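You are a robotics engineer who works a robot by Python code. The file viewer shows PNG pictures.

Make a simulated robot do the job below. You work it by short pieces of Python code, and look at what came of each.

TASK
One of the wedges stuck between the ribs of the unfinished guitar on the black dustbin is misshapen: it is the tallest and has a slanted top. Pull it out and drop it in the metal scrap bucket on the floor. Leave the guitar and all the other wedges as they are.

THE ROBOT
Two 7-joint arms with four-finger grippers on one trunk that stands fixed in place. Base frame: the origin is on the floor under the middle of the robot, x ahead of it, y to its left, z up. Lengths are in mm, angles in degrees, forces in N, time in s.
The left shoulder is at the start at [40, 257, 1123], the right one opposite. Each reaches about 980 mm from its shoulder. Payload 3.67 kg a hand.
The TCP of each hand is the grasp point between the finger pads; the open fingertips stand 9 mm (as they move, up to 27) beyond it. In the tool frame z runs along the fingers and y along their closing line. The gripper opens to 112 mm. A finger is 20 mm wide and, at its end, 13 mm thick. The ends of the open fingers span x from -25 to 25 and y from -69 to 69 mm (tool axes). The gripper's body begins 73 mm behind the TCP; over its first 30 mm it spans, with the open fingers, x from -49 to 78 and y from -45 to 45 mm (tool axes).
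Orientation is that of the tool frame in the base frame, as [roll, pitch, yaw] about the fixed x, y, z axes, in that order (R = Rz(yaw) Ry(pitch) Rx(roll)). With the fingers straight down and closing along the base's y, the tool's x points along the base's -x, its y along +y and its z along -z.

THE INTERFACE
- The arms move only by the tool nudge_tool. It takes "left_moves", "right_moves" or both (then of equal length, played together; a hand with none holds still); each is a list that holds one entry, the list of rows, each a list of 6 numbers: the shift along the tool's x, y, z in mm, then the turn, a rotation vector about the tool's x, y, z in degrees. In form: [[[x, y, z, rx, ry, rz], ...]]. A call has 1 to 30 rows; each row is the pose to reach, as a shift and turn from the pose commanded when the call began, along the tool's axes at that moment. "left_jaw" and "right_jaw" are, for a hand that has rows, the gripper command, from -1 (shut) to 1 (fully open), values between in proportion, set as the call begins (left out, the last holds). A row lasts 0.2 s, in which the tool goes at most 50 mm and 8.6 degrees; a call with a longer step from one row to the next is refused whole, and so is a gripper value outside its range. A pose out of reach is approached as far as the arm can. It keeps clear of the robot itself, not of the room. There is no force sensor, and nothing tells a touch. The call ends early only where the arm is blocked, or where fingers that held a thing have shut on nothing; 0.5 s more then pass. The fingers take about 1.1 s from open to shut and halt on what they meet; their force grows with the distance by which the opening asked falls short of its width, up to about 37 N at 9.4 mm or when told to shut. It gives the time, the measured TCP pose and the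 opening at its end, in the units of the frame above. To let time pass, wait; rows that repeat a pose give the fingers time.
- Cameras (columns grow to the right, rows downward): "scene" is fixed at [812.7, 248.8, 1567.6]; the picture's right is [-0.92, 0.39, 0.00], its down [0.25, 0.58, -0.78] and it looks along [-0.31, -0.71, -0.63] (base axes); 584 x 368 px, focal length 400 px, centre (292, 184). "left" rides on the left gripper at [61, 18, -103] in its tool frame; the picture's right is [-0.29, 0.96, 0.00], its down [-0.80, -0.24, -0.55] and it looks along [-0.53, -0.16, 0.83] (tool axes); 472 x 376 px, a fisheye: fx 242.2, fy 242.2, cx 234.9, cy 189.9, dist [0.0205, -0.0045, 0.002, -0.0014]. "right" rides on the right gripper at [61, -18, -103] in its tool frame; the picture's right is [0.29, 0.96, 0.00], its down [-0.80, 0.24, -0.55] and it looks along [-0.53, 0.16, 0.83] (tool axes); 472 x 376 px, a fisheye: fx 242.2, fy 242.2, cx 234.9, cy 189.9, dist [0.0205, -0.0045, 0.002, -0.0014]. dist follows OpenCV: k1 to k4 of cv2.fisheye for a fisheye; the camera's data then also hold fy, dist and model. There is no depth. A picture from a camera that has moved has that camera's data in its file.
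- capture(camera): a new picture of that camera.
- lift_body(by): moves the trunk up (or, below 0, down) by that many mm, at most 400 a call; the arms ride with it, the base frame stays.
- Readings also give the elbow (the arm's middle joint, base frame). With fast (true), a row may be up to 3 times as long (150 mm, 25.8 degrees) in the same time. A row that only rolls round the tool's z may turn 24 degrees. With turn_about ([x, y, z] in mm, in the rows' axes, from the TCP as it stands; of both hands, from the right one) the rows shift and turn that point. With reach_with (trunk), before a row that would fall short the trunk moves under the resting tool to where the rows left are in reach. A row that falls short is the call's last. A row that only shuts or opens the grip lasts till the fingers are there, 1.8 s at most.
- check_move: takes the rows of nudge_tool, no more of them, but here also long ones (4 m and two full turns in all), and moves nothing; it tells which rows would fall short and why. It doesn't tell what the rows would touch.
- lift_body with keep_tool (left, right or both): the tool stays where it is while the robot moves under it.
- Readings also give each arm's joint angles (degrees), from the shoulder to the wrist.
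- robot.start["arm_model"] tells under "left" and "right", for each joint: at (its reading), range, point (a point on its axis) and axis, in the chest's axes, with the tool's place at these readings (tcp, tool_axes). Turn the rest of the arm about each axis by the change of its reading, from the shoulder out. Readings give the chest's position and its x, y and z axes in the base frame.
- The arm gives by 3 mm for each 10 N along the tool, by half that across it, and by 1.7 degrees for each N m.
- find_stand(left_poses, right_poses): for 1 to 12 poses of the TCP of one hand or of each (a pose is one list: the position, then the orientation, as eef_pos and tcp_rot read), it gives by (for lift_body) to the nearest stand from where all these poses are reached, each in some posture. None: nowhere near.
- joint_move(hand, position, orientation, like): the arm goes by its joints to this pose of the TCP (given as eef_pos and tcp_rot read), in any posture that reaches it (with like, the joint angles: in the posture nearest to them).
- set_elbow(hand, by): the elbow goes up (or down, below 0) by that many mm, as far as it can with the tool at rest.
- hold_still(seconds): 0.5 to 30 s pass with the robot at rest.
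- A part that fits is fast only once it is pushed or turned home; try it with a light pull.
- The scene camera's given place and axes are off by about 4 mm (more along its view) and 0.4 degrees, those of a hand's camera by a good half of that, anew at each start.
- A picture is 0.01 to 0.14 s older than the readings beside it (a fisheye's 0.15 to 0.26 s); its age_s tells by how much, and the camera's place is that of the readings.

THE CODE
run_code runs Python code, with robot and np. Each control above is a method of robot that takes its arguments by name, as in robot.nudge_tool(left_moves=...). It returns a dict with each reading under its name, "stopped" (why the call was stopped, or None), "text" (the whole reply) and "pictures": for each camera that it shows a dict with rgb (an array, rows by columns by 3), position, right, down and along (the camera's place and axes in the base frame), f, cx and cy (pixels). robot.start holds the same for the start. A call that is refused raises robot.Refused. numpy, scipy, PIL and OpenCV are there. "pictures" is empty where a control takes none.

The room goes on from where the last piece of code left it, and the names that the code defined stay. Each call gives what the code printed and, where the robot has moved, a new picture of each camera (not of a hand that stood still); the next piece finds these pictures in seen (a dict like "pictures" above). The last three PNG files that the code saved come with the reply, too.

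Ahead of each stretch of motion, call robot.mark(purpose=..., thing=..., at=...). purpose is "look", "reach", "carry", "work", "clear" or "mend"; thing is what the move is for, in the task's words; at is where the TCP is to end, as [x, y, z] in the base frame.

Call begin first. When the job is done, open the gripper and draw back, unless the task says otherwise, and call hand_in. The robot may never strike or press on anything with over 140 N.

Request:
begin()

```text
The code runs in /workdir/runs/start0.
clock: 0.0
left_eef_pos: [508.4, -27.8, 1253.9]
left_tcp_rot: [179.9, -0.1, -179.9]
left_finger_gap: 112.0
left_joint angles: [118.4, 11.5, -76.6, 71.7, 112.6, -115.2, 68.7]
left_elbow: [342.8, 298.3, 1296.7]
right_eef_pos: [390.2, -525.1, 1268.5]
right_tcp_rot: [-180.0, 0.0, 180.0]
right_finger_gap: 112.0
right_joint angles: [12.0, 119.3, 16.6, 91.3, 122.6, -115.5, 10.1]
right_elbow: [33.4, -561.9, 1305.8]
trunk travel left (down, up): [-243.0, 271.0]
chest position: [3.0, -1.5, 1122.2]
chest axes: [[1.0, 0.0, -0.0037], [0.0, 1.0, 0.0021], [0.0037, -0.0021, 1.0]]
at 0 s; pictures: scene, right, left
```

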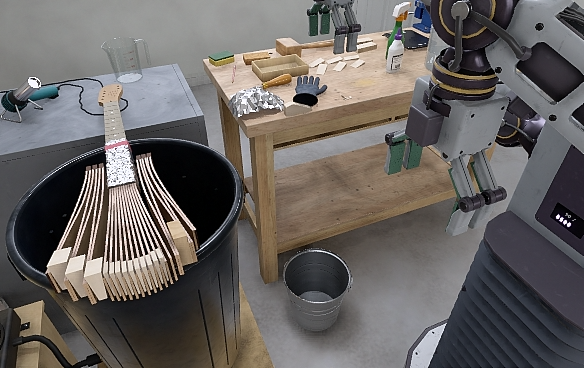

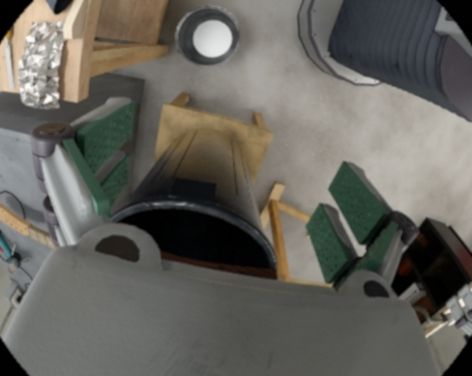

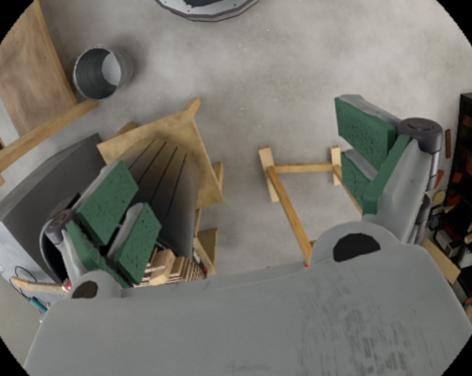

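```python
from PIL import Image
import cv2, json
S=robot.start
print(S.keys())
for k,p in S['pictures'].items():
    print(k,{a:b for a,b in p.items() if a!='rgb'})
print(S['arm_model'])
def crop(p,box,s,name):
    im=Image.fromarray(p['rgb']).crop(box); im=im.resize((im.width*s,im.height*s),Image.BICUBIC); im.save(name)
P0=S['pictures']
crop(P0['scene'],(0,0,584,368),3,'a.png')
crop(P0['scene'],(30,190,220,320),8,'b.png')
crop(P0['left'],(100,220,230,300),8,'c.png')
```

```text
dict_keys(['stopped', 'text', 'clock', 'left_eef_pos', 'left_tcp_rot', 'left_finger_gap', 'left_joint angles', 'left_elbow', 'right_eef_pos', 'right_tcp_rot', 'right_finger_gap', 'right_joint angles', 'right_elbow', 'trunk travel left (down, up)', 'chest position', 'chest axes', 'pictures', 'arm_model'])
scene {'position': array([ 812.7,  248.8, 1567.6]), 'right': array([-0.9193,  0.3937,  0.    ]), 'down': array([ 0.2476,  0.5781, -0.7775]), 'along': array([-0.3061, -0.7147, -0.6289]), 'f': 399.5, 'cx': 292.0, 'cy': 184.0, 'age_s': 0.126}
right {'position': array([ 329.7, -545.7, 1373.4]), 'right': array([-2.870e-01,  9.579e-01,  4.000e-04]), 'down': array([0.7984, 0.239 , 0.5527]), 'along': array([ 0.5294,  0.1589, -0.8333]), 'f': 242.2, 'cx': 234.9, 'cy': 189.9, 'fy': 242.2, 'dist': array([ 0.0205, -0.0045,  0.002 , -0.0014]), 'model': 'fisheye', 'age_s': 0.177}
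left {'position': array([ 445.5,  -10.1, 1357.2]), 'right': array([2.864e-01, 9.581e-01, 3.000e-04]), 'down': array([ 0.799 , -0.239 ,  0.5518]), 'along': array([ 0.5287, -0.1578, -0.834 ]), 'f': 242.2, 'cx': 234.9, 'cy': 189.9, 'fy': 242.2, 'dist': array([ 0.0205, -0.0045,  0.002 , -0.0014]), 'model': 'fisheye', 'age_s': 0.207}
{'left': {'at': [118.35, 11.47, -76.6, 71.67, 112.58, -115.17, 68.75], 'range': [[-66.0, 170.0], [-23.0, 147.0], [-147.0, 147.0], [2.0, 144.0], [-164.0, 164.0], [-115.0, 115.0], [-172.0, 172.0]], 'point': [[35.8, 183.5, 0.7], [35.8, 258.9, 0.5], [126.6, 280.0, 49.9], [340.2, 298.3, 174.7], [407.8, 206.6, 241.0], [496.6, -22.1, 357.9], [496.9, -22.3, 302.9]], 'axis': [[0.0, -1.0, 0.0021], [-0.4782, 0.0019, 0.8783], [-0.8607, -0.1998, -0.4682], [0.5056, -0.2288, -0.8318], [-0.3267, 0.8416, -0.4301], [-0.9314, -0.3638, -0.0044], [-0.0061, 0.0034, 1.0]], 'slides': [False, False, False, False, False, False, False], 'tcp': [497.9, -22.8, 136.4], 'tool_axes': [[-1.0, -0.0015, -0.0061], [-0.0015, 1.0, -0.0034], [0.0061, -0.0034, -1.0]]}, 'right': {'at': [11.96, 119.28, 16.63, 91.27, 122.63, -115.47, 10.08], 'range': [[-66.0, 170.0], [-23.0, 147.0], [-147.0, 147.0], [2.0, 144.0], [-164.0, 164.0], [-115.0, 115.0], [-172.0, 172.0]], 'point': [[35.8, -178.7, 1.4], [35.8, -254.1, 1.6], [24.9, -346.0, 52.2], [28.1, -555.8, 184.7], [138.7, -563.4, 256.1], [379.4, -519.9, 374.3], [379.8, -520.1, 319.3]], 'axis': [[0.0, -1.0, 0.0021], [-0.9775, -0.0004, -0.2109], [-0.1031, -0.8712, 0.4799], [-0.456, 0.4702, 0.7556], [0.8861, 0.1602, 0.435], [0.1755, -0.9845, 0.005], [0.0064, -0.0039, -1.0]], 'slides': [False, False, False, False, False, False, False], 'tcp': [380.9, -520.7, 152.8], 'tool_axes': [[-1.0, -0.0006, -0.0064], [-0.0006, 1.0, -0.0039], [0.0064, -0.0039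, -1.0]]}}
at 0 s; pictures: a.png, b.png, c.png
```

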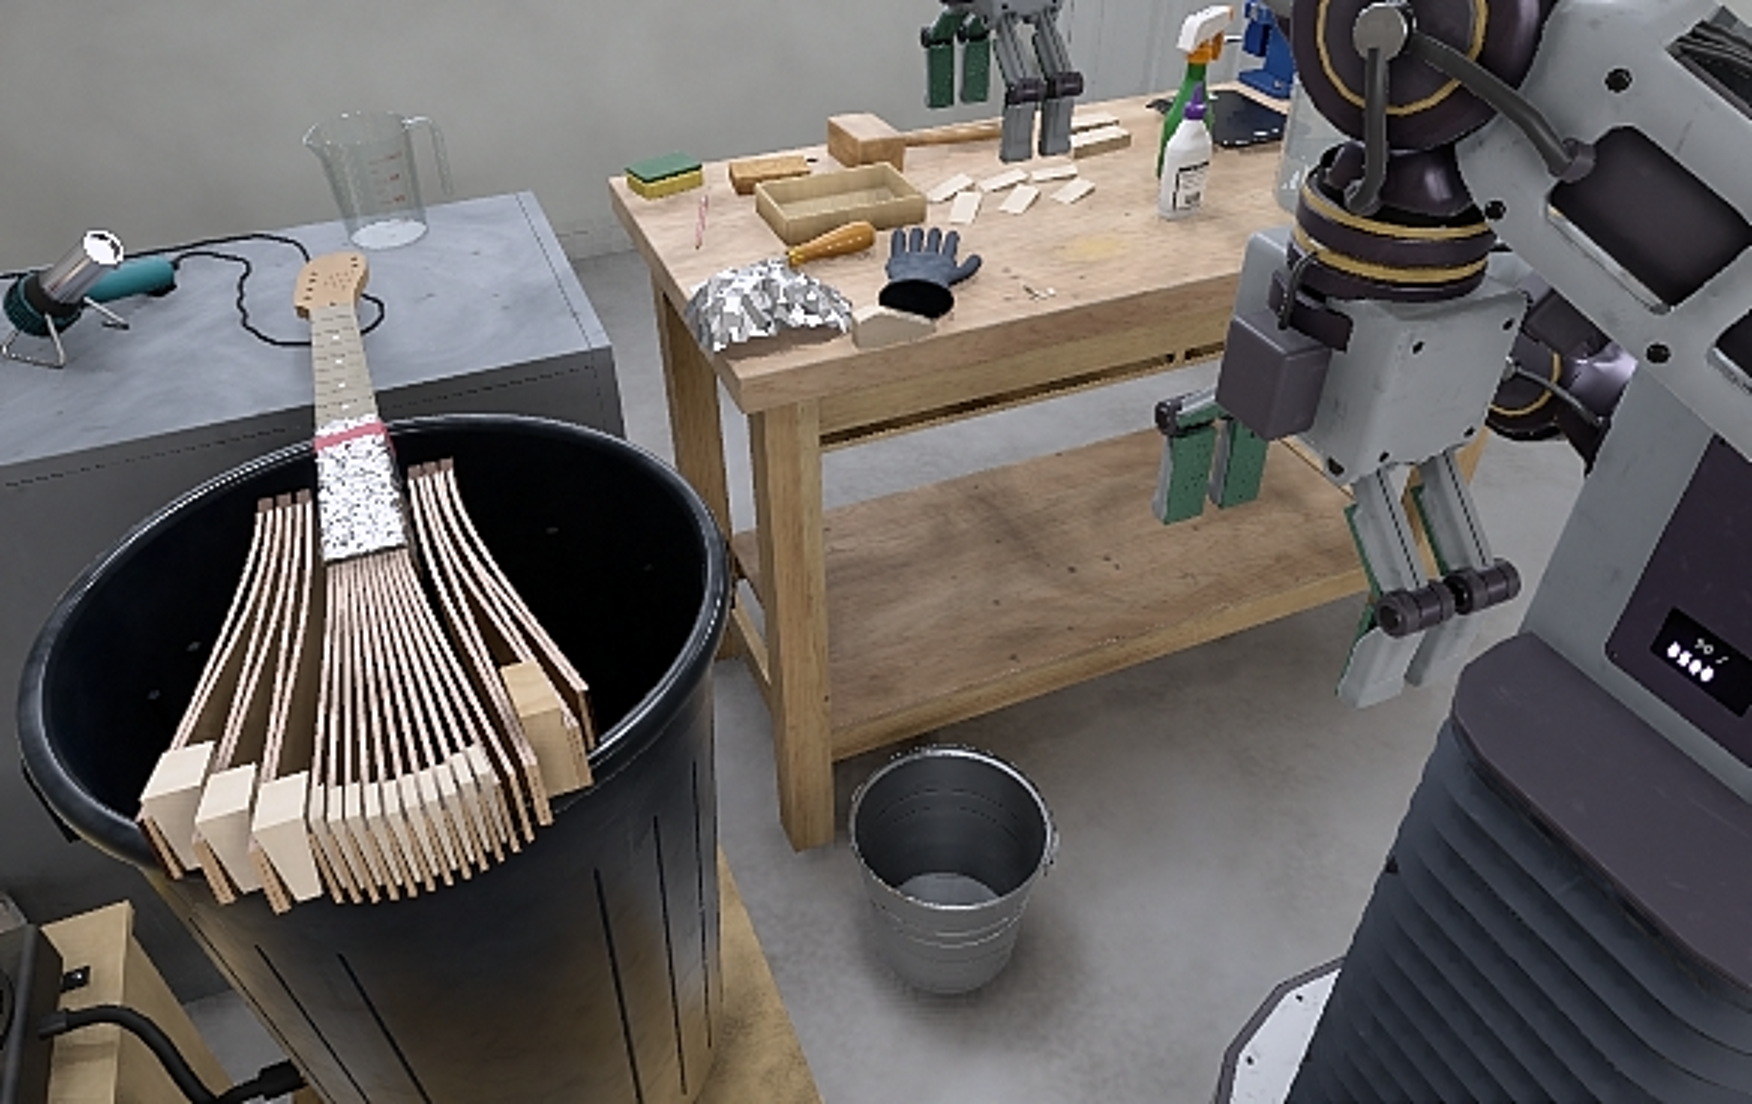

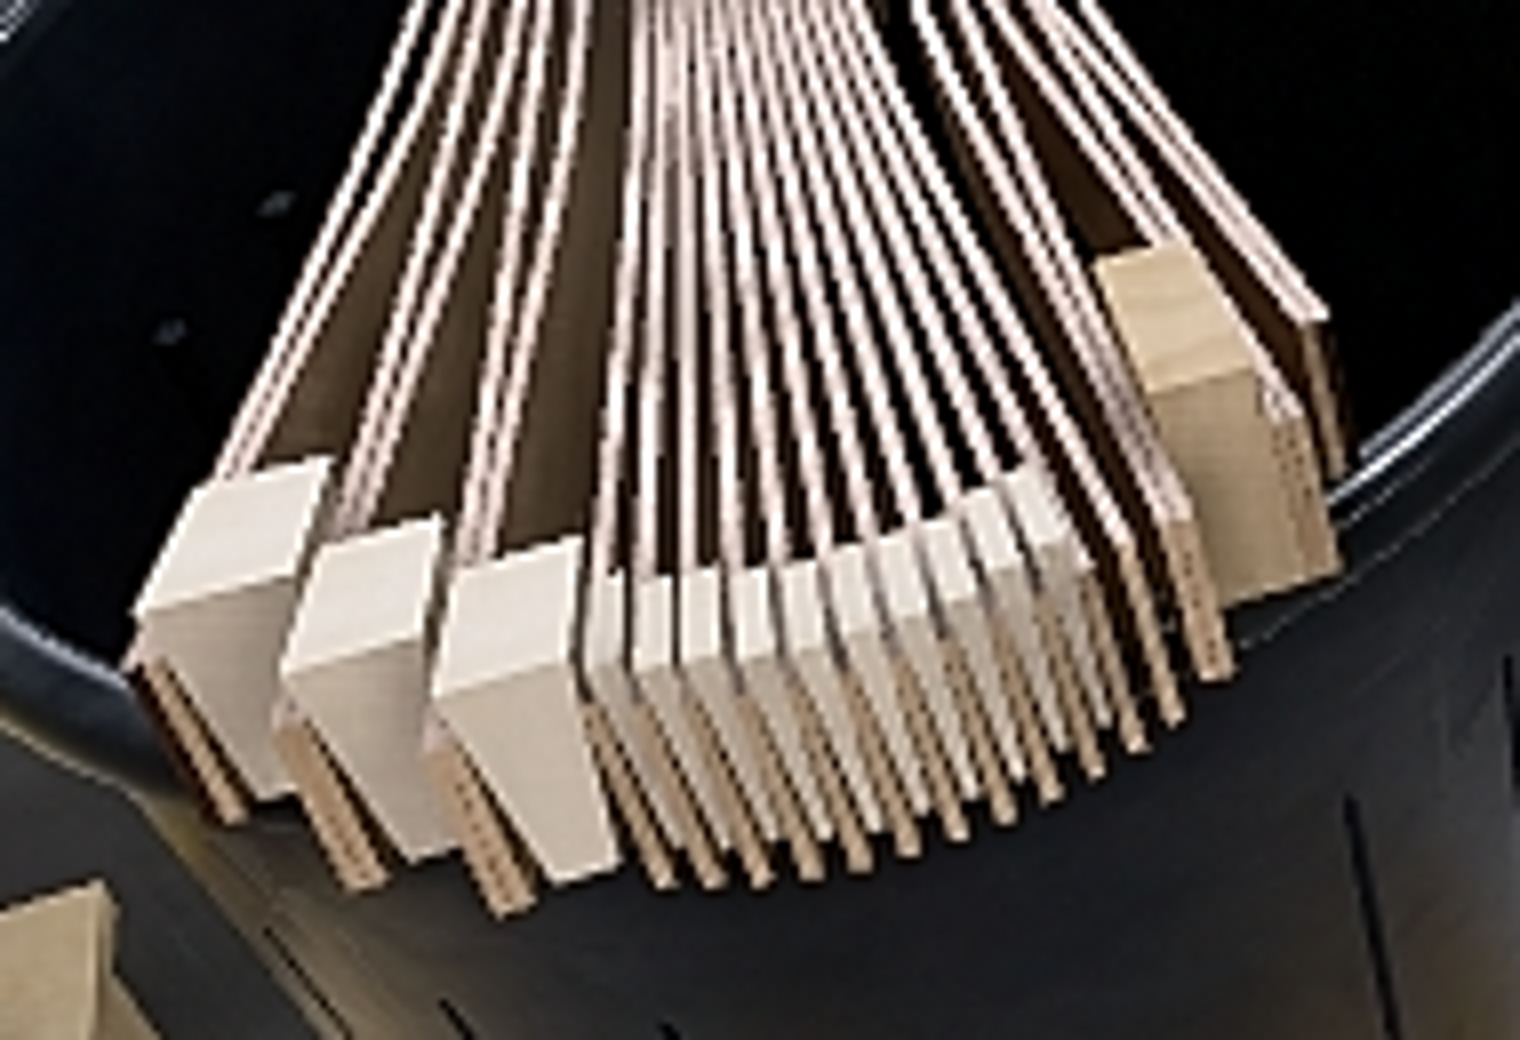

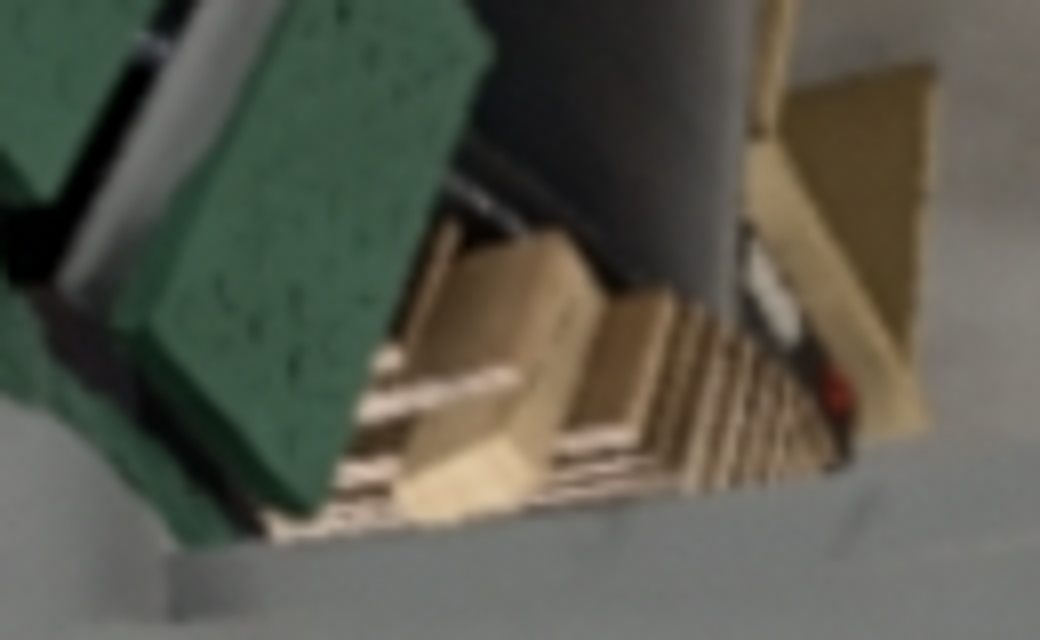

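```python
from scipy.spatial.transform import Rotation as Rot
def ray(p,u,v):
    x=(u-p['cx'])/p['f']; y=(v-p['cy'])/p.get('fy',p['f'])
    if p.get('model')=='fisheye':
        rd=np.hypot(x,y); th=rd; k=p['dist']
        for _ in range(20):
            th=rd/(1+k[0]*th**2+k[1]*th**4+k[2]*th**6+k[3]*th**8)
        d=np.array([x/rd*np.sin(th),y/rd*np.sin(th),np.cos(th)])
    else: d=np.array([x,y,1.])
    w=d[0]*np.array(p['right'])+d[1]*np.array(p['down'])+d[2]*np.array(p['along'])
    return np.array(p['position']),w/np.linalg.norm(w)
def proj(p,X):
    d=np.array(X,float)-p['position']; x,y,z=d@p['right'],d@p['down'],d@p['along']
    if p.get('model')=='fisheye':
        r=np.hypot(x,y); th=np.arctan2(r,z); k=p['dist']
        rd=th*(1+k[0]*th**2+k[1]*th**4+k[2]*th**6+k[3]*th**8)
        return np.array([p['cx']+p['f']*rd*x/r,p['cy']+p['fy']*rd*y/r])
    return np.array([p['cx']+p['f']*x/z,p['cy']+p['f']*y/z])
def tri(obs):
    A=np.zeros((3,3));b=np.zeros(3)
    for p,u,v in obs:
        o,d=ray(p,u,v);M=np.eye(3)-np.outer(d,d);A+=M;b+=M@o
    X=np.linalg.solve(A,b)
    return X.round(1),[ (proj(p,X)-[u,v]).round(1) for p,u,v in obs]
def onz(p,u,v,z):
    o,d=ray(p,u,v);return (o+d*(z-o[2])/d[2]).round(1)
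sc=lambda x,y:(P0['scene'],30+x/8-.5,190+y/8-.5)
lc=lambda x,y:(P0['left'],100+x/8-.5,220+y/8-.5)
print('top near -x',tri([sc(1255,365),lc(500,437)]))
print('top near +x',tri([sc(1150,397),lc(538,485)]))
print('top far -x',tri([sc(1185,240),lc(392,487)]))
print('rib end',tri([sc(1285,420),lc(518,375)]))
print('rib end',tri([sc(1180,520),lc(640,437)]))
print('bucket',tri([(P0['scene'],951/3,826/3),(P0['left'],98,72),(P0['right'],207,36)]))
for k in ['left','right']:
    crop(P0[k],(0,0,472,376),3,k+'.png')
```

```text
top near -x (array([ 790.9, -271. , 1060.7]), [array([-0.2, -0.6]), array([ 0.3, -0.4])])
top near +x (array([ 813.7, -271.7, 1059.8]), [array([-0.3, -0.7]), array([ 0.4, -0.4])])
top far -x (array([ 797.8, -307.7, 1068.1]), [array([-0.1, -0.4]), array([ 0.2, -0.2])])
rib end (array([ 787.5, -268.3, 1043.4]), [array([-0.1, -0.1]), array([ 0.1, -0.1])])
rib end (array([ 814.2, -243.7, 1048.2]), [array([-0.1, -0.1]), array([ 0.1, -0.1])])
bucket (array([ 307.2, -675.1,  227.2]), [array([-0.7,  0.9]), array([-0.9,  0.8]), array([ 1.1, -1. ])])
at 0 s; pictures: left.png, right.png
```

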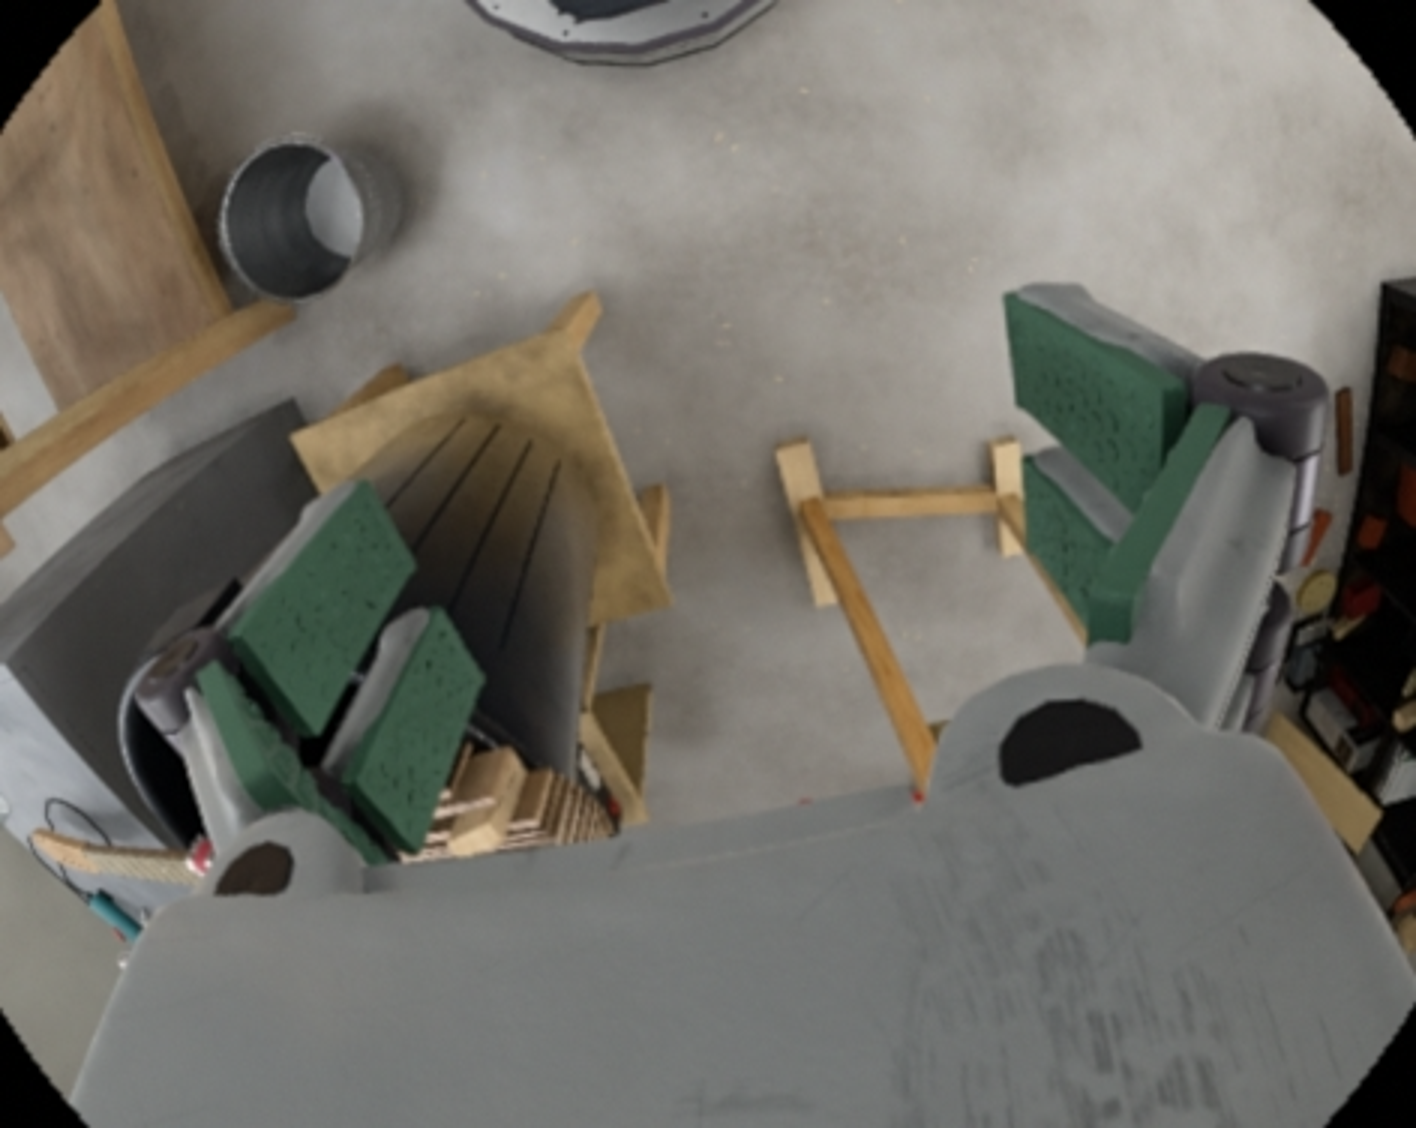

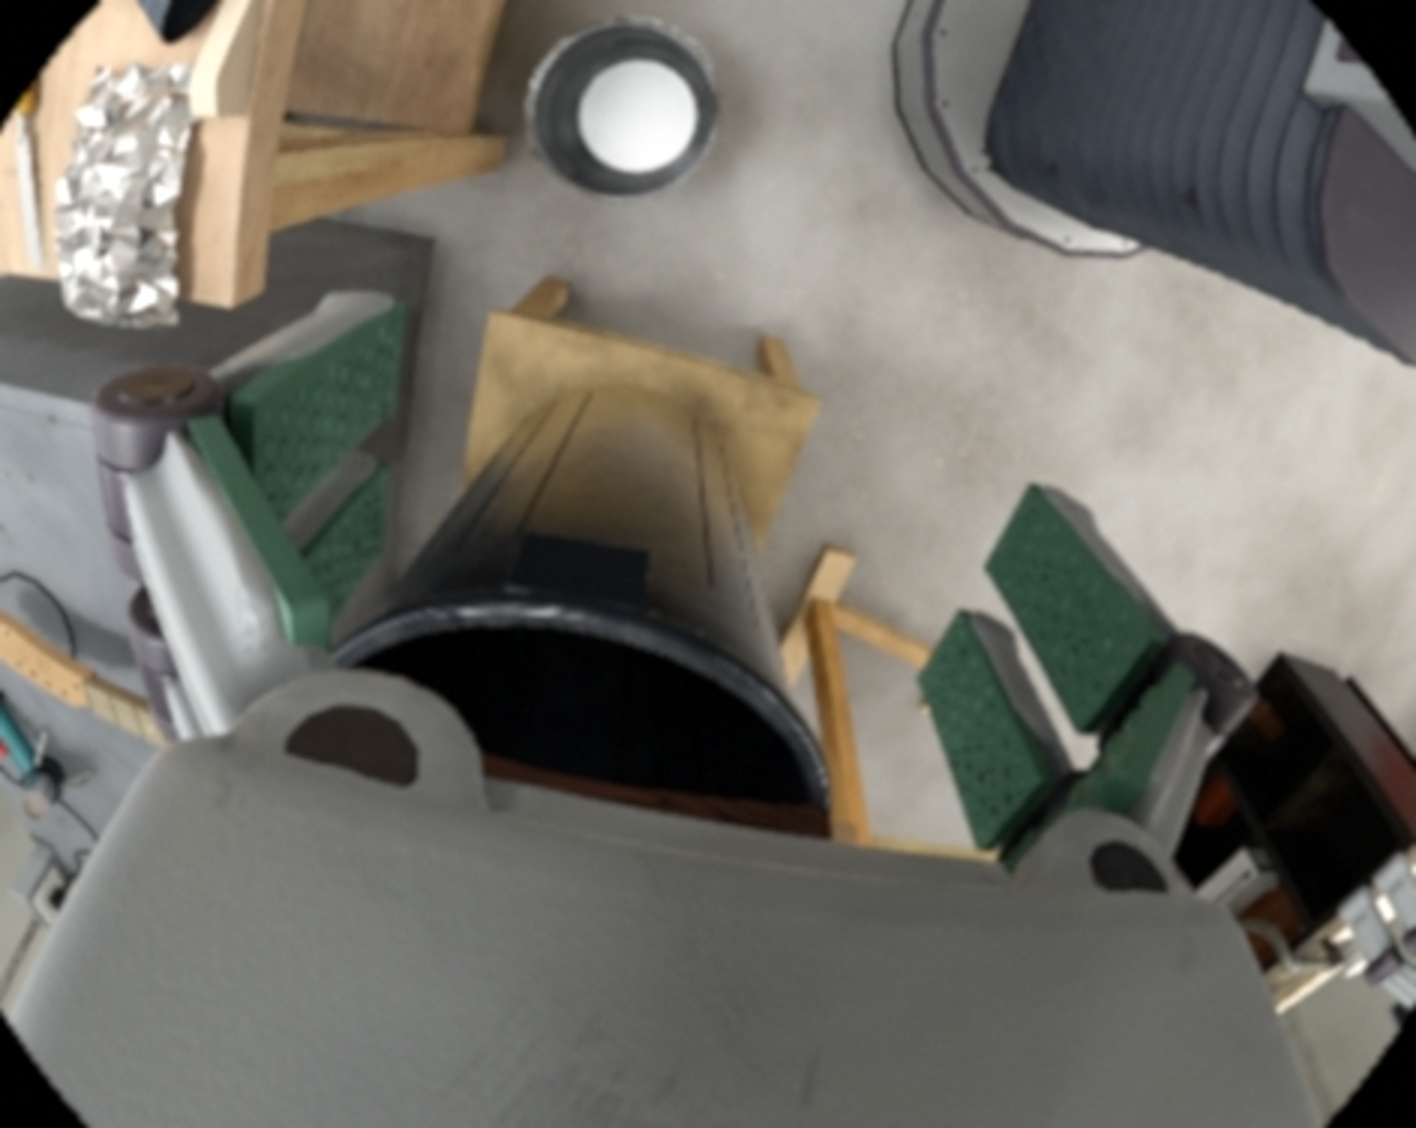

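```python
def avgcap(cam,n=8):
    ps=[robot.capture(camera=cam)['pictures'][cam] for _ in range(n)]
    p=dict(ps[-1]); p['rgb']=np.mean([q['rgb'].astype(float) for q in ps],0).round().astype(np.uint8); return p
A0={c:avgcap(c,4) for c in ['scene','left']}
def rect(p,z,x0,x1,y0,y1,s,name):
    # picture: right = -y , down = -x
    xs=np.arange(x1,x0,-1/s); ys=np.arange(y1,y0,-1/s)
    X,Y=np.meshgrid(xs,ys,indexing='ij')
    Pts=np.stack([X,Y,np.full_like(X,z)],-1)
    uv=proj(p,Pts)
    im=cv2.remap(p['rgb'],uv[0].astype(np.float32),uv[1].astype(np.float32),cv2.INTER_CUBIC)
    im=np.ascontiguousarray(im)
    for x in range(int(np.ceil(x0/50)*50),x1,50):
        for y in range(int(np.ceil(y0/50)*50),y1,50):
            c=(int((y1-y)*s),int((x1-x)*s)); cv2.circle(im,c,2,(0,255,255),-1); cv2.putText(im,f'{x},{y}',c,0,0.4,(0,255,255),1)
    Image.fromarray(im).save(name)
rect(A0['scene'],1046,720,1080,-600,-160,3,'a.png')
crop(A0['scene'],(150,205,210,285),14,'b.png')
crop(A0['left'],(135,240,195,295),16,'c.png')
for nm,pts in dict(w1=[(200,487),(330,455),(295,572),(135,612)],w2=[(322,545),(442,517),(425,632),(282,675)],w3=[(457,570),(582,537),(570,657),(435,697)],cand=[(1092,262),(1185,240),(1255,365),(1150,397)]).items():
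    print(nm,[onz(*sc(*q),1058) for q in pts])
```

```text
w1 [array([1002. , -324.4, 1058. ]), array([ 976.9, -323.4, 1058. ]), array([ 983.4, -291.5, 1058. ]), array([1013. , -292.9, 1058. ])]
w2 [array([ 978.3, -297.1, 1058. ]), array([ 955.4, -295.5, 1058. ]), array([ 959.2, -264.3, 1058. ]), array([ 985.5, -263.8, 1058. ])]
w3 [array([ 952.9, -279. , 1058. ]), array([ 928.8, -278.2, 1058. ]), array([ 932.7, -246.1, 1058. ]), array([ 957.7, -246.1, 1058. ])]
cand [array([ 818.2, -318.9, 1058. ]), array([ 797.4, -317.8, 1058. ]), array([ 790.8, -272.3, 1058. ]), array([ 813.6, -271.7, 1058. ])]
at 0 s; pictures: a.png, b.png, c.png
```

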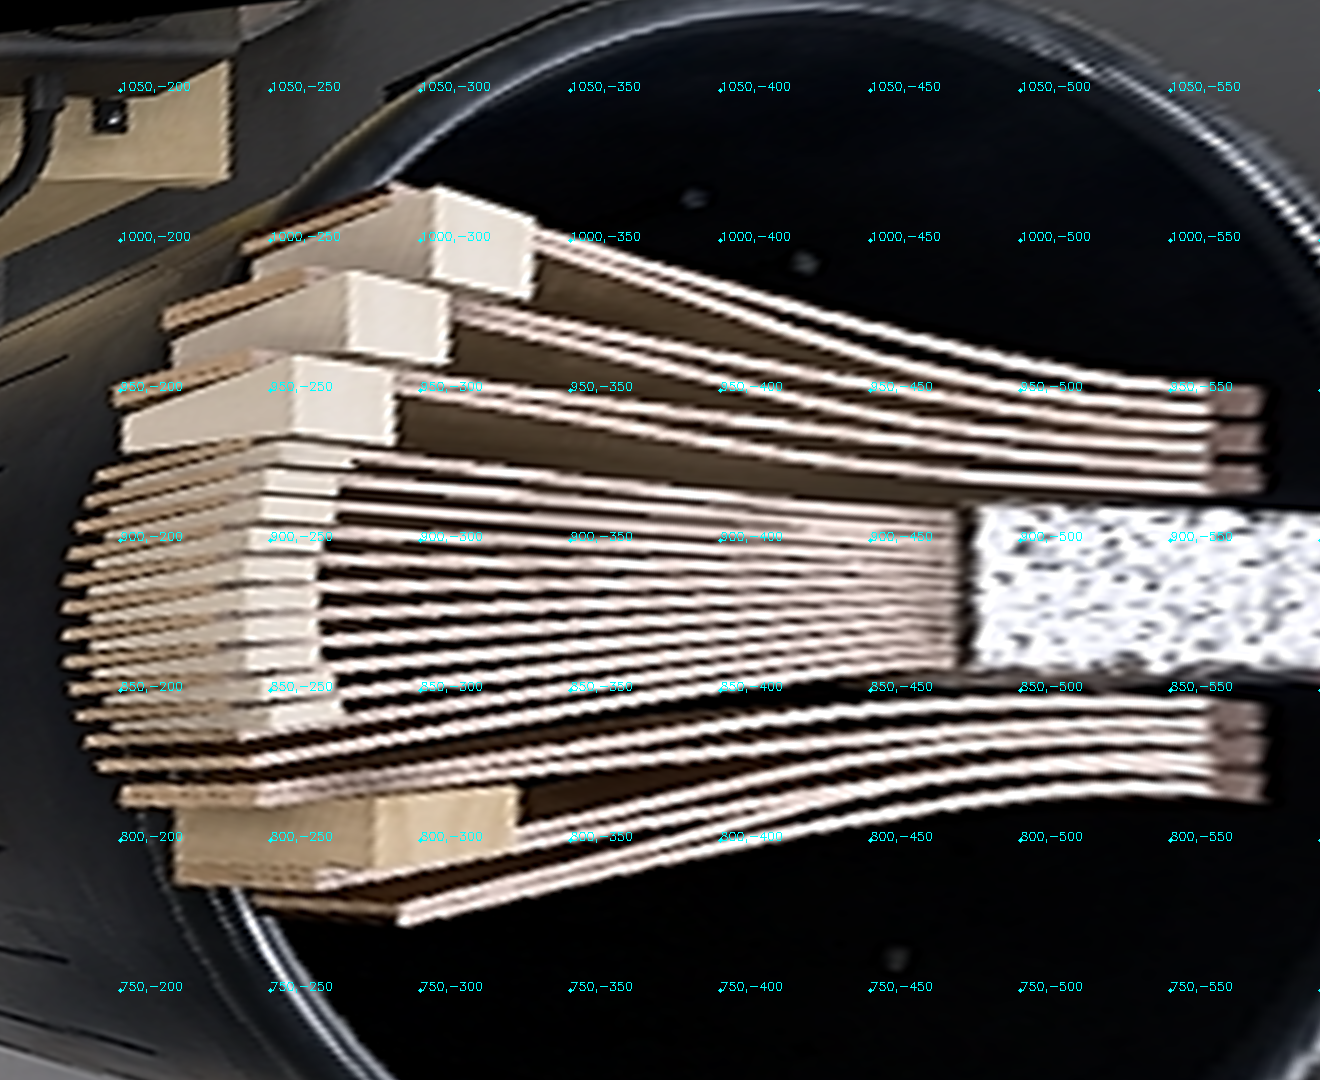

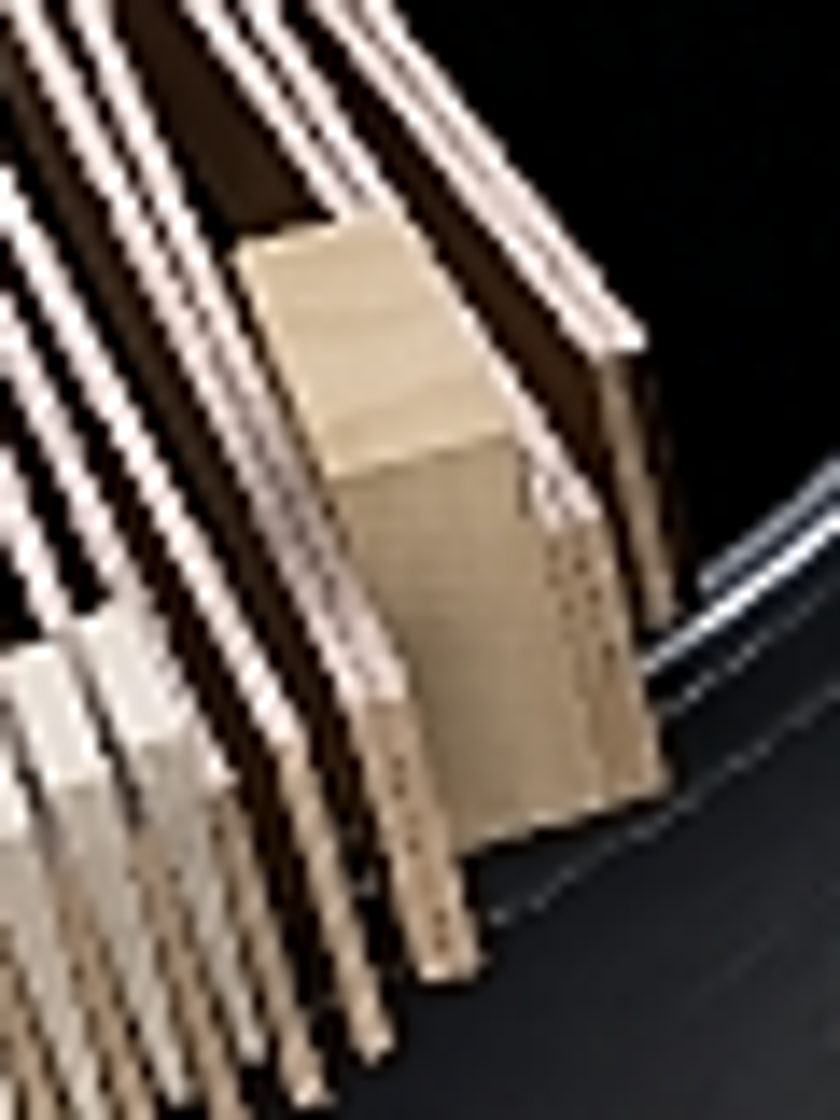

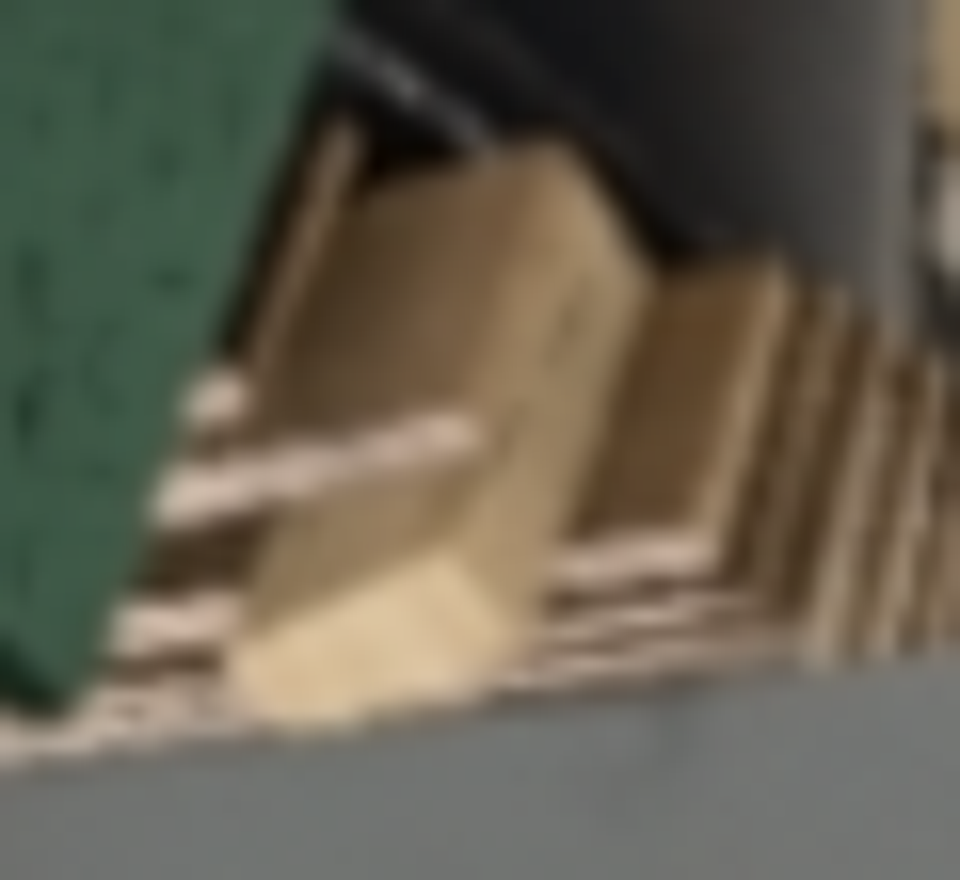

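```python
def RR(rpy): return Rot.from_euler('xyz',rpy,degrees=True)
Rdown=RR([180,0,180])
def lean(a,yaw=0): return Rot.from_euler('z',yaw,degrees=True)*Rot.from_euler('y',-a,degrees=True)*Rdown
cmd={h:(np.array(S[h+'_eef_pos'],float),RR(S[h+'_tcp_rot'])) for h in ['left','right']}
def torow(h,p,R):
    p0,R0=cmd[h]
    return [float(x) for x in np.r_[R0.inv().apply(np.array(p)-p0),(R0.inv()*R).as_rotvec(degrees=True)]]
def line(h,p,R,n):
    p0,R0=cmd[h]; rv=(R0.inv()*R).as_rotvec(); out=[]
    for i in range(1,n+1):
        t=i/n; s=t*t*(3-2*t)
        out.append(torow(h,p0+(np.array(p)-p0)*s,R0*Rot.from_rotvec(rv*s)))
    return out
Rg=lean(18); print(Rg.as_matrix().round(3),Rg.as_euler('xyz',degrees=True))
r=robot.check_move(right_moves=[[torow('right',[793,-290,1133],Rg),torow('right',[810,-290,1081],Rg),torow('right',[810,-290,1165],Rg)]]); print(r['text'])
print(robot.find_stand(right_poses=[[805,-290,1075,180,0,180]])['text'])
print(robot.find_stand(right_poses=[[307,-675,350,180,0,180]])['text'])
# bench corner and edge
print('bench corner',tri([(P0['scene'],742/3-.5,385/3-.5),(P0['right'],232/3-.5,305/3-.5)]))
for z in [227]:
    print([onz(P0['right'],u/3-.5,v/3-.5,z) for u,v in [(530,110),(716,105),(625,18),(622,194)]])
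    print([onz(P0['scene'],u/3-.5,v/3-.5,z) for u,v in [(852,826),(1050,826),(948,744),(955,909)]])
```

```text
[[-0.951  0.     0.309]
 [ 0.     1.     0.   ]
 [-0.309  0.    -0.951]] [180.  18. 180.]
right hand would fall short: row 1, 2, 3 (row 1: joint 1, 2 at its end (1 is at the shoulder); short by 41.0 mm and 1.0 degrees; another posture of the arm reaches the last pose; with reach_with the robot looks for a place from which the rows are in reach)
by: None
by: -200.0
bench corner (array([ 504.7, -860.2,  887.6]), [array([-1.5, -1.2]), array([ 2. , -1.8])])
[array([ 344.2, -814.7,  227. ]), array([ 269.2, -548.4,  227. ]), array([ 174.1, -714.2,  227. ]), array([ 439.9, -645. ,  227. ])]
[array([ 429.6, -735.6,  227. ]), array([ 176.9, -627.4,  227. ]), array([ 241.1, -819.5,  227. ]), array([ 357.1, -558.8,  227. ])]
at 0 s; pictures: scene
```

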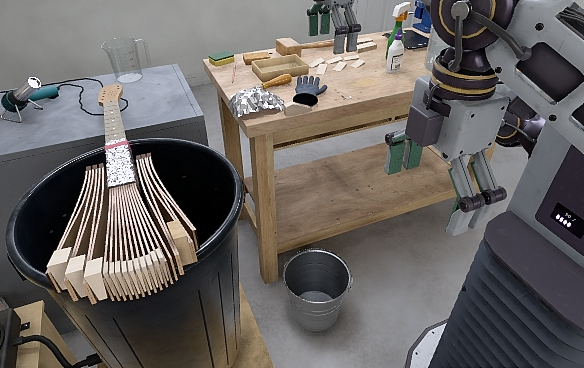

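```python
from scipy.optimize import least_squares
AM=S['arm_model']; CP=np.array(S['chest position']); CA=np.array(S['chest axes']).T
def fk(h,q,dz=0):
    m=AM[h]; R=np.eye(3); t=np.zeros(3); pts=[]
    for i in range(7):
        a=np.array(m['axis'][i]);a/=np.linalg.norm(a); p=np.array(m['point'][i])
        pts.append(CP+[0,0,dz]+CA@(R@p+t))
        Ri=Rot.from_rotvec(a*np.radians(q[i]-m['at'][i])).as_matrix()
        t=R@(p-Ri@p)+t; R=R@Ri
    return CP+[0,0,dz]+CA@(R@np.array(m['tcp'])+t), CA@R@np.array(m['tool_axes']).T, np.array(pts)
print(fk('right',S['right_joint angles']))
def ik(h,p,R,q0,dz=0,w=0.01):
    rg=np.array(AM[h]['range'])
    def f(q):
        a,b,_=fk(h,q,dz); return np.r_[a-p,5*Rot.from_matrix(b@R.as_matrix().T).as_rotvec(degrees=True),w*(q-q0)]
    s=least_squares(f,np.clip(q0,rg[:,0]+.1,rg[:,1]-.1),bounds=(rg[:,0],rg[:,1]))
    return s.x.round(1),np.linalg.norm(s.fun[:6]).round(1)
q0=np.array(S['right_joint angles'])
for a in [10,14,18,24,30]:
    for dz in [0,80,160]:
        print(a,dz,[ik('right',np.array(p),lean(a),q0,dz) for p in ([810,-290,1081],[810,-290,1160])])
for a in [22,26,30,35]:
    R_=lean(a)
    print(a,robot.check_move(right_moves=[[torow('right',[793,-290,1133],R_),torow('right',[808,-290,1081],R_),torow('right',[808,-290,1160],R_)]])['text'])
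for a in [10,14,18,22,26]:
    print(a,robot.find_stand(right_poses=[[793,-290,1133,180,a,180],[810,-290,1081,180,a,180],[810,-290,1160,180,a,180]])['text'])
```

```text
(array([ 384.2251721 , -522.58076253, 1272.56267901]), array([[-1.00002493e+00, -1.12644877e-04,  2.26362714e-03],
       [-8.64387710e-05,  1.00000584e+00, -2.88265010e-03],
       [-2.26569311e-03, -2.87901615e-03, -1.00003042e+00]]), array([[  38.80518   , -180.20294   , 1123.09227   ],
       [  38.80589092, -255.60336   , 1123.1339301 ],
       [  28.05121685, -347.59161235, 1173.60518971],
       [  31.64171335, -557.63296041, 1305.71420826],
       [ 142.50674862, -565.33740062, 1376.6926454 ],
       [ 383.64135175, -522.00608061, 1494.06969238],
       [ 383.8138534 , -522.15013393, 1439.06783561]]))
10 0 [(array([-66. , 147. ,  69.6,  56.5, 106.3, -79.8,  20.9]), np.float64(52.1)), (array([-66. , 147. ,  80.8,  53.8,  99.7, -87.8,  20.3]), np.float64(64.7))]
10 80 [(array([-66. , 147. ,  58.7,  60.5, 111.9, -70.2,  21.7]), np.float64(49.6)), (array([-66. , 147. ,  69.4,  56.6, 106.4, -79.7,  20.9]), np.float64(52.0))]
10 160 [(array([-66. , 147. ,  48.9,  65.5, 115.9, -59.5,  22.7]), np.float64(58.0)), (array([-66. , 147. ,  58.6,  60.6, 111.9, -70.1,  21.7]), np.float64(49.6))]
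14 0 [(array([-66. , 147. ,  69.5,  57.1, 104.9, -77.3,  21.6]), np.float64(40.5)), (array([-66. , 147. ,  80.8,  54.3,  98.4, -85.5,  20.8]), np.float64(53.0))]
14 80 [(array([-66. , 147. ,  58.6,  61.2, 110.3, -67.5,  22.7]), np.float64(38.4)), (array([-66. , 147. ,  69.4,  57.1, 105. , -77.2,  21.6]), np.float64(40.4))]
14 160 [(array([-66. , 147. ,  48.6,  66.3, 114.1, -56.6,  24.2]), np.float64(47.5)), (array([-66. , 147. ,  58.4,  61.3, 110.4, -67.4,  22.7]), np.float64(38.4))]
18 0 [(array([-66. , 147. ,  69.4,  57.7, 103.5, -74.7,  22.5]), np.float64(29.0)), (array([-66. , 147. ,  80.8,  54.8,  97.1, -83.1,  21.3]), np.float64(41.3))]
18 80 [(array([-66. , 147. ,  58.3,  62. , 108.6, -64.7,  23.9]), np.float64(27.4)), (array([-66. , 147. ,  69.2,  57.8, 103.5, -74.6,  22.5]), np.float64(29.0))]
18 160 [(array([-66. , 147. ,  48.2,  67.2, 112. , -53.5,  25.9]), np.float64(37.3)), (array([-66. , 147. ,  58.2,  62. , 108.7, -64.6,  24. ]), np.float64(27.4))]
24 0 [(array([-66. , 147. ,  69. ,  58.8, 101.1, -70.8,  24.1]), np.float64(12.1)), (array([-66. , 147. ,  80.6,  55.7,  95.1, -79.4,  22.4]), np.float64(23.9))]
24 80 [(array([-66. , 147. ,  57.8,  63.3, 105.7, -60.3,  26.3]), np.float64(11.3)), (array([-66. , 147. ,  68.9,  58.9, 101.2, -70.6,  24.1]), np.float64(12.0))]
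24 160 [(array([-66. , 147. ,  47.5,  68.6, 108.1, -48.7,  29.3]), np.float64(22.7)), (array([-66. , 147. ,  57.7,  63.3, 105.7, -60.2,  26.3]), np.float64(11.4))]
30 0 [(array([-62.7, 147. ,  62.7,  61.8, 102.4, -63.7,  26.5]), np.float64(0.0)), (array([-66. , 147. ,  80.2,  56.8,  92.9, -75.5,  23.9]), np.float64(6.7))]
30 80 [(array([-64. , 147. ,  53.9,  66.2, 104. , -53.9,  29.7]), np.float64(0.0)), (array([-62.7, 147. ,  62.5,  61.9, 102.4, -63.5,  26.5]), np.float64(0.0))]
30 160 [(array([-66. , 147. ,  46.6,  70.4, 103.1, -43.7,  33.9]), np.float64(9.3)), (array([-64.1, 147. ,  53.9,  66.3, 104. , -53.8,  29.8]), np.float64(0.0))]
22 right hand would fall short: row 1, 2, 3 (row 1: joint 1, 2 at its end (1 is at the shoulder); short by 20.0 mm and 1.0 degrees; another posture of the arm reaches the last pose; with reach_with the robot looks for a place from which the rows are in reach)
26 right hand would fall short: row 2, 3 (row 2: joint 1, 2 at its end (1 is at the shoulder); short by 10.0 mm and 0.0 degrees; another posture of the arm reaches the last pose; with reach_with the robot looks for a place from which the rows are in reach)
30 right hand would fall short: row 3 (row 3: joint 1, 2 at its end (1 is at the shoulder); short by 18.0 mm and 0.0 degrees; another posture of the arm reaches the last pose; with reach_with the robot looks for a place from which the rows are in reach)
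35 every row is in reach
10 by: None
14 by: None
18 by: 200.0
22 by: 200.0
26 by: 200.0
at 0 s; pictures: scene
```

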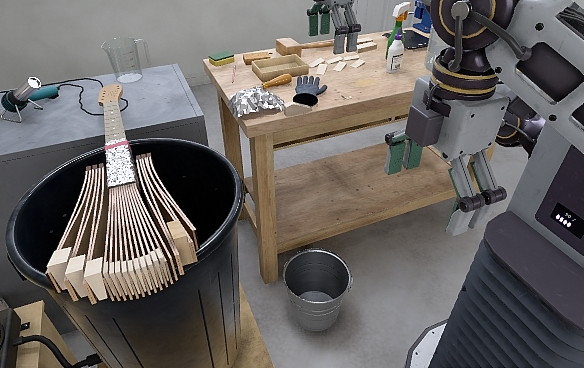

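```python
for q1 in ([100,20,-70,40,80,-80,0],[85,5,0,40,0,-100,0],[100,20,-70,40,-100,80,170],[100,20,70,40,80,-80,0]):
    for a in [18,22,26,30]:
        print(a,[ik('right',np.array(p),lean(a),np.array(q1,float),0) for p in ([810,-290,1081],[810,-290,1160])])
    print()
for z in [800,600,450,380]:
  for a in [0,15]:
    R_=Rot.from_rotvec(np.array([-0.84,-0.54,0])*a,degrees=True)*Rdown
    print(z,a,R_.as_matrix()[:,2].round(2),ik('right',np.array([307,-680,z]),R_,np.array([30,50,-30,40,80,-40,0.]),0))
```

```text
18 [(array([ 97.9,  24.8, -75.4,  42.6,  76.2, -90.2,  16.6]), np.float64(0.0)), (array([105.8,  16.3, -75. ,  26.6,  76.1, -94.5,   9.4]), np.float64(0.0))]
22 [(array([ 96.7,  28.7, -75.1,  50.1,  75. , -87. ,  20. ]), np.float64(0.0)), (array([104. ,  22.6, -74.5,  38.6,  75.7, -91.9,  14.8]), np.float64(0.0))]
26 [(array([ 95.5,  32. , -74.7,  56.3,  73.4, -83.8,  22.9]), np.float64(0.0)), (array([102.6,  26.9, -74. ,  46.9,  74.6, -88.9,  18.5]), np.float64(0.0))]
30 [(array([ 94.3,  34.9, -74.2,  61.8,  71.3, -80.6,  25.5]), np.float64(0.0)), (array([101.2,  30.4, -73.4,  53.6,  73. , -85.9,  21.5]), np.float64(0.0))]

18 [(array([ 8.080e+01,  3.000e+00, -1.000e-01,  4.260e+01,  1.500e+00,
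       -1.054e+02, -2.200e+00]), np.float64(0.0)), (array([  95.2,    2.8,   -0.2,   26.6,    0.9, -103.9,   -2.5]), np.float64(0.0))]
22 [(array([ 7.660e+01,  3.100e+00,  1.000e-01,  5.010e+01,  1.800e+00,
       -1.047e+02, -2.100e+00]), np.float64(0.0)), (array([ 8.880e+01,  2.900e+00, -1.000e-01,  3.860e+01,  1.300e+00,
       -1.054e+02, -2.300e+00]), np.float64(0.0))]
26 [(array([  73. ,    3.2,    0.2,   56.3,    2. , -103.4,   -2. ]), np.float64(0.0)), (array([  84.3,    3.1,   -0. ,   46.9,    1.7, -105.2,   -2.2]), np.float64(0.0))]
30 [(array([  69.7,    3.2,    0.4,   61.8,    2.3, -101.6,   -1.9]), np.float64(0.0)), (array([ 8.050e+01,  3.100e+00,  1.000e-01,  5.360e+01,  1.900e+00,
       -1.042e+02, -2.000e+00]), np.float64(0.0))]

18 [(array([ 102.5,    4.1,  -14.1,    2. , -164. ,   89.1,  172. ]), np.float64(33.2)), (array([ 108.4,    4. ,  -14.8,    2. , -164. ,   92.9,  172. ]), np.float64(25.9))]
22 [(array([ 102.4,    4.2,  -13.7,    2. , -164. ,   86.6,  172. ]), np.float64(42.0)), (array([ 108.4,    4.1,  -14.3,    2. , -164. ,   90.4,  172. ]), np.float64(30.1))]
26 [(array([ 102.3,    4.3,  -13.2,    2. , -164. ,   84. ,  172. ]), np.float64(52.1)), (array([ 108.3,    4.2,  -13.9,    2. , -164. ,   87.8,  172. ]), np.float64(37.8))]
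30 [(array([ 102.2,    4.4,  -12.8,    2. , -164. ,   81.3,  172. ]), np.float64(62.8)), (array([ 108.2,    4.2,  -13.4,    2. , -164. ,   85.2,  172. ]), np.float64(47.4))]

18 [(array([  81.2,    7.5,  -11.1,   42.6,   13.7, -104.9,    1.9]), np.float64(0.0)), (array([  95.4,    5. ,   -8.9,   26.6,   10. , -103.7,   -0.5]), np.float64(0.0))]
22 [(array([  77.2,    8.9,  -11.6,   50.1,   15. , -104. ,    3.1]), np.float64(0.0)), (array([  89.2,    6.8,  -10.5,   38.6,   12.7, -105. ,    1.2]), np.float64(0.0))]
26 [(array([  73.7,   10. ,  -11.7,   56.3,   15.7, -102.5,    4.1]), np.float64(0.0)), (array([  84.8,    8.2,  -11.2,   46.9,   14.3, -104.6,    2.5]), np.float64(0.0))]
30 [(array([  70.5,   10.9,  -11.6,   61.8,   16. , -100.5,    4.9]), np.float64(0.0)), (array([  81.1,    9.4,  -11.5,   53.6,   15.2, -103.3,    3.6]), np.float64(0.0))]

800 0 [ 0.  0. -1.] (array([ 30.9, 116. , -65.4, 104.5, 107.1, -55.6, -11.2]), np.float64(0.0))
800 15 [ 0.14 -0.22 -0.97] (array([ 28.1, 121.9, -67.2, 115.4,  87.7, -40.8,   7.1]), np.float64(0.0))
600 0 [ 0.  0. -1.] (array([  8.1,  94.5, -58.8,  88.1,  99.2, -39.8,  -8.9]), np.float64(0.0))
600 15 [ 0.14 -0.22 -0.97] (array([  7.9,  97.9, -63.5,  98.2,  64.5, -29.1,  25.4]), np.float64(0.0))
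450 0 [ 0.  0. -1.] (array([ -1.2,  67.4, -41.8,  62.8,  85.6, -42.5, -16.7]), np.float64(0.0))
450 15 [ 0.14 -0.22 -0.97] (array([ -6.2,  71.7, -45.6,  74. ,  56.1, -29.4,  16.6]), np.float64(0.0))
380 0 [ 0.  0. -1.] (array([  5.5,  52.4, -38.6,  42.3,  81.6, -43.1, -28.8]), np.float64(0.0))
380 15 [ 0.14 -0.22 -0.97] (array([ -1.3,  58.1, -44.5,  57. ,  57.1, -27.4,   4.4]), np.float64(0.0))
at 0 s; pictures: none, as the robot has not moved
```

```python
Rg=lean(20); pre=np.array([791,-290,1140.])
for qs in ([97,27,-75,45,76,-90,17],[88,20,-45,45,50,-98,12]):
    qp,e=ik('right',pre,Rg,np.array(qs,float)); print(qp,e)
    for t in np.linspace(0,1,11):
        a,b,pts=fk('right',q0+(qp-q0)*t); print(round(t,1),a.round(),b[:,2].round(2),'elbow',pts[3].round(),'wrist',pts[5].round())
```

```text
[101.6  27.2 -74.   47.5  76.3 -93.8  18.8] 0.0
0.0 [ 384. -523. 1273.] [ 0. -0. -1.] elbow [  32. -558. 1306.] wrist [ 384. -522. 1494.]
0.1 [ 389. -588. 1236.] [ 0.1   0.13 -0.99] elbow [  24. -584. 1251.] wrist [ 368. -617. 1455.]
0.2 [ 408. -631. 1185.] [ 0.17  0.25 -0.96] elbow [  34. -601. 1196.] wrist [ 371. -685. 1396.]
0.3 [ 443. -648. 1128.] [ 0.21  0.34 -0.92] elbow [  61. -607. 1146.] wrist [ 397. -723. 1331.]
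0.4 [ 493. -637. 1076.] [ 0.22  0.41 -0.89] elbow [ 101. -603. 1107.] wrist [ 445. -728. 1273.]
0.5 [ 552. -603. 1038.] [ 0.21  0.44 -0.87] elbow [ 152. -588. 1083.] wrist [ 506. -701. 1231.]
0.6 [ 614. -550. 1019.] [ 0.19  0.44 -0.88] elbow [ 206. -563. 1076.] wrist [ 573. -648. 1213.]
0.7 [ 673. -485. 1020.] [ 0.18  0.4  -0.9 ] elbow [ 259. -529. 1086.] wrist [ 634. -573. 1219.]
0.8 [ 723. -416. 1041.] [ 0.19  0.31 -0.93] elbow [ 304. -488. 1112.] wrist [ 681. -484. 1248.]
0.9 [ 763. -350. 1081.] [ 0.24  0.17 -0.96] elbow [ 338. -441. 1151.] wrist [ 709. -388. 1293.]
1.0 [ 791. -290. 1140.] [ 0.34  0.   -0.94] elbow [ 357. -389. 1198.] wrist [ 715. -290. 1348.]
[  90.6   21.3  -44.6   47.5   50.1 -103.    14.1] 0.0
0.0 [ 384. -523. 1273.] [ 0. -0. -1.] elbow [  32. -558. 1306.] wrist [ 384. -522. 1494.]
0.1 [ 390. -591. 1244.] [ 0.11  0.09 -0.99] elbow [  27. -585. 1249.] wrist [ 365. -612. 1463.]
0.2 [ 406. -640. 1199.] [ 0.19  0.18 -0.97] elbow [  39. -602. 1193.] wrist [ 364. -679. 1413.]
0.3 [ 438. -666. 1146.] [ 0.24  0.25 -0.94] elbow [  66. -607. 1141.] wrist [ 385. -721. 1354.]
0.4 [ 485. -666. 1095.] [ 0.26  0.3  -0.92] elbow [ 107. -601. 1098.] wrist [ 428. -733. 1299.]
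0.5 [ 543. -640. 1055.] [ 0.25  0.34 -0.91] elbow [ 157. -584. 1069.] wrist [ 486. -715. 1256.]
0.6 [ 606. -593. 1032.] [ 0.24  0.34 -0.91] elbow [ 211. -556. 1055.] wrist [ 552. -669. 1233.]
0.7 [ 668. -529. 1029.] [ 0.23  0.31 -0.92] elbow [ 265. -519. 1059.] wrist [ 617. -599. 1233.]
0.8 [ 722. -454. 1047.] [ 0.23  0.25 -0.94] elbow [ 313. -473. 1077.] wrist [ 670. -508. 1256.]
0.9 [ 764. -373. 1085.] [ 0.27  0.14 -0.95] elbow [ 351. -420. 1109.] wrist [ 705. -404. 1296.]
1.0 [ 791. -291. 1139.] [ 0.34 -0.   -0.94] elbow [ 374. -362. 1150.] wrist [ 715. -290. 1347.]
at 0 s; pictures: none, as the robot has not moved
```

```python
def tcp_for(a,corner):  # lowest corner of the near finger's tip (tool x=25,z=27)
    return np.array(corner)-lean(a).apply([25,0,27])
for a in [30,32,34,36,38]:
    R_=lean(a); g=tcp_for(a,[800,-290,1048])
    rows=[torow('right',g+[-20,0,55],R_),torow('right',g,R_),torow('right',g+[0,0,80],R_),torow('right',[500,-520,1150],lean(15,-20)),torow('right',[330,-620,950],lean(5,-40)),torow('right',[305,-660,650],lean(5,-50)),torow('right',[305,-680,400],lean(10,-55))]
    print(a,g.round(1),robot.check_move(right_moves=[rows])['text'])
```

```text
30 [ 808.2 -290.  1083.9] right hand would fall short: row 3 (row 3: joint 1, 2 at its end (1 is at the shoulder); short by 21.0 mm and 0.0 degrees; another posture of the arm reaches the last pose; with reach_with the robot looks for a place from which the rows are in reach)
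32 [ 806.9 -290.  1084.1] every row is in reach
34 [ 805.6 -290.  1084.4] every row is in reach
36 [ 804.4 -290.  1084.5] every row is in reach
38 [ 803.1 -290.  1084.7] every row is in reach
at 0 s; pictures: scene
```

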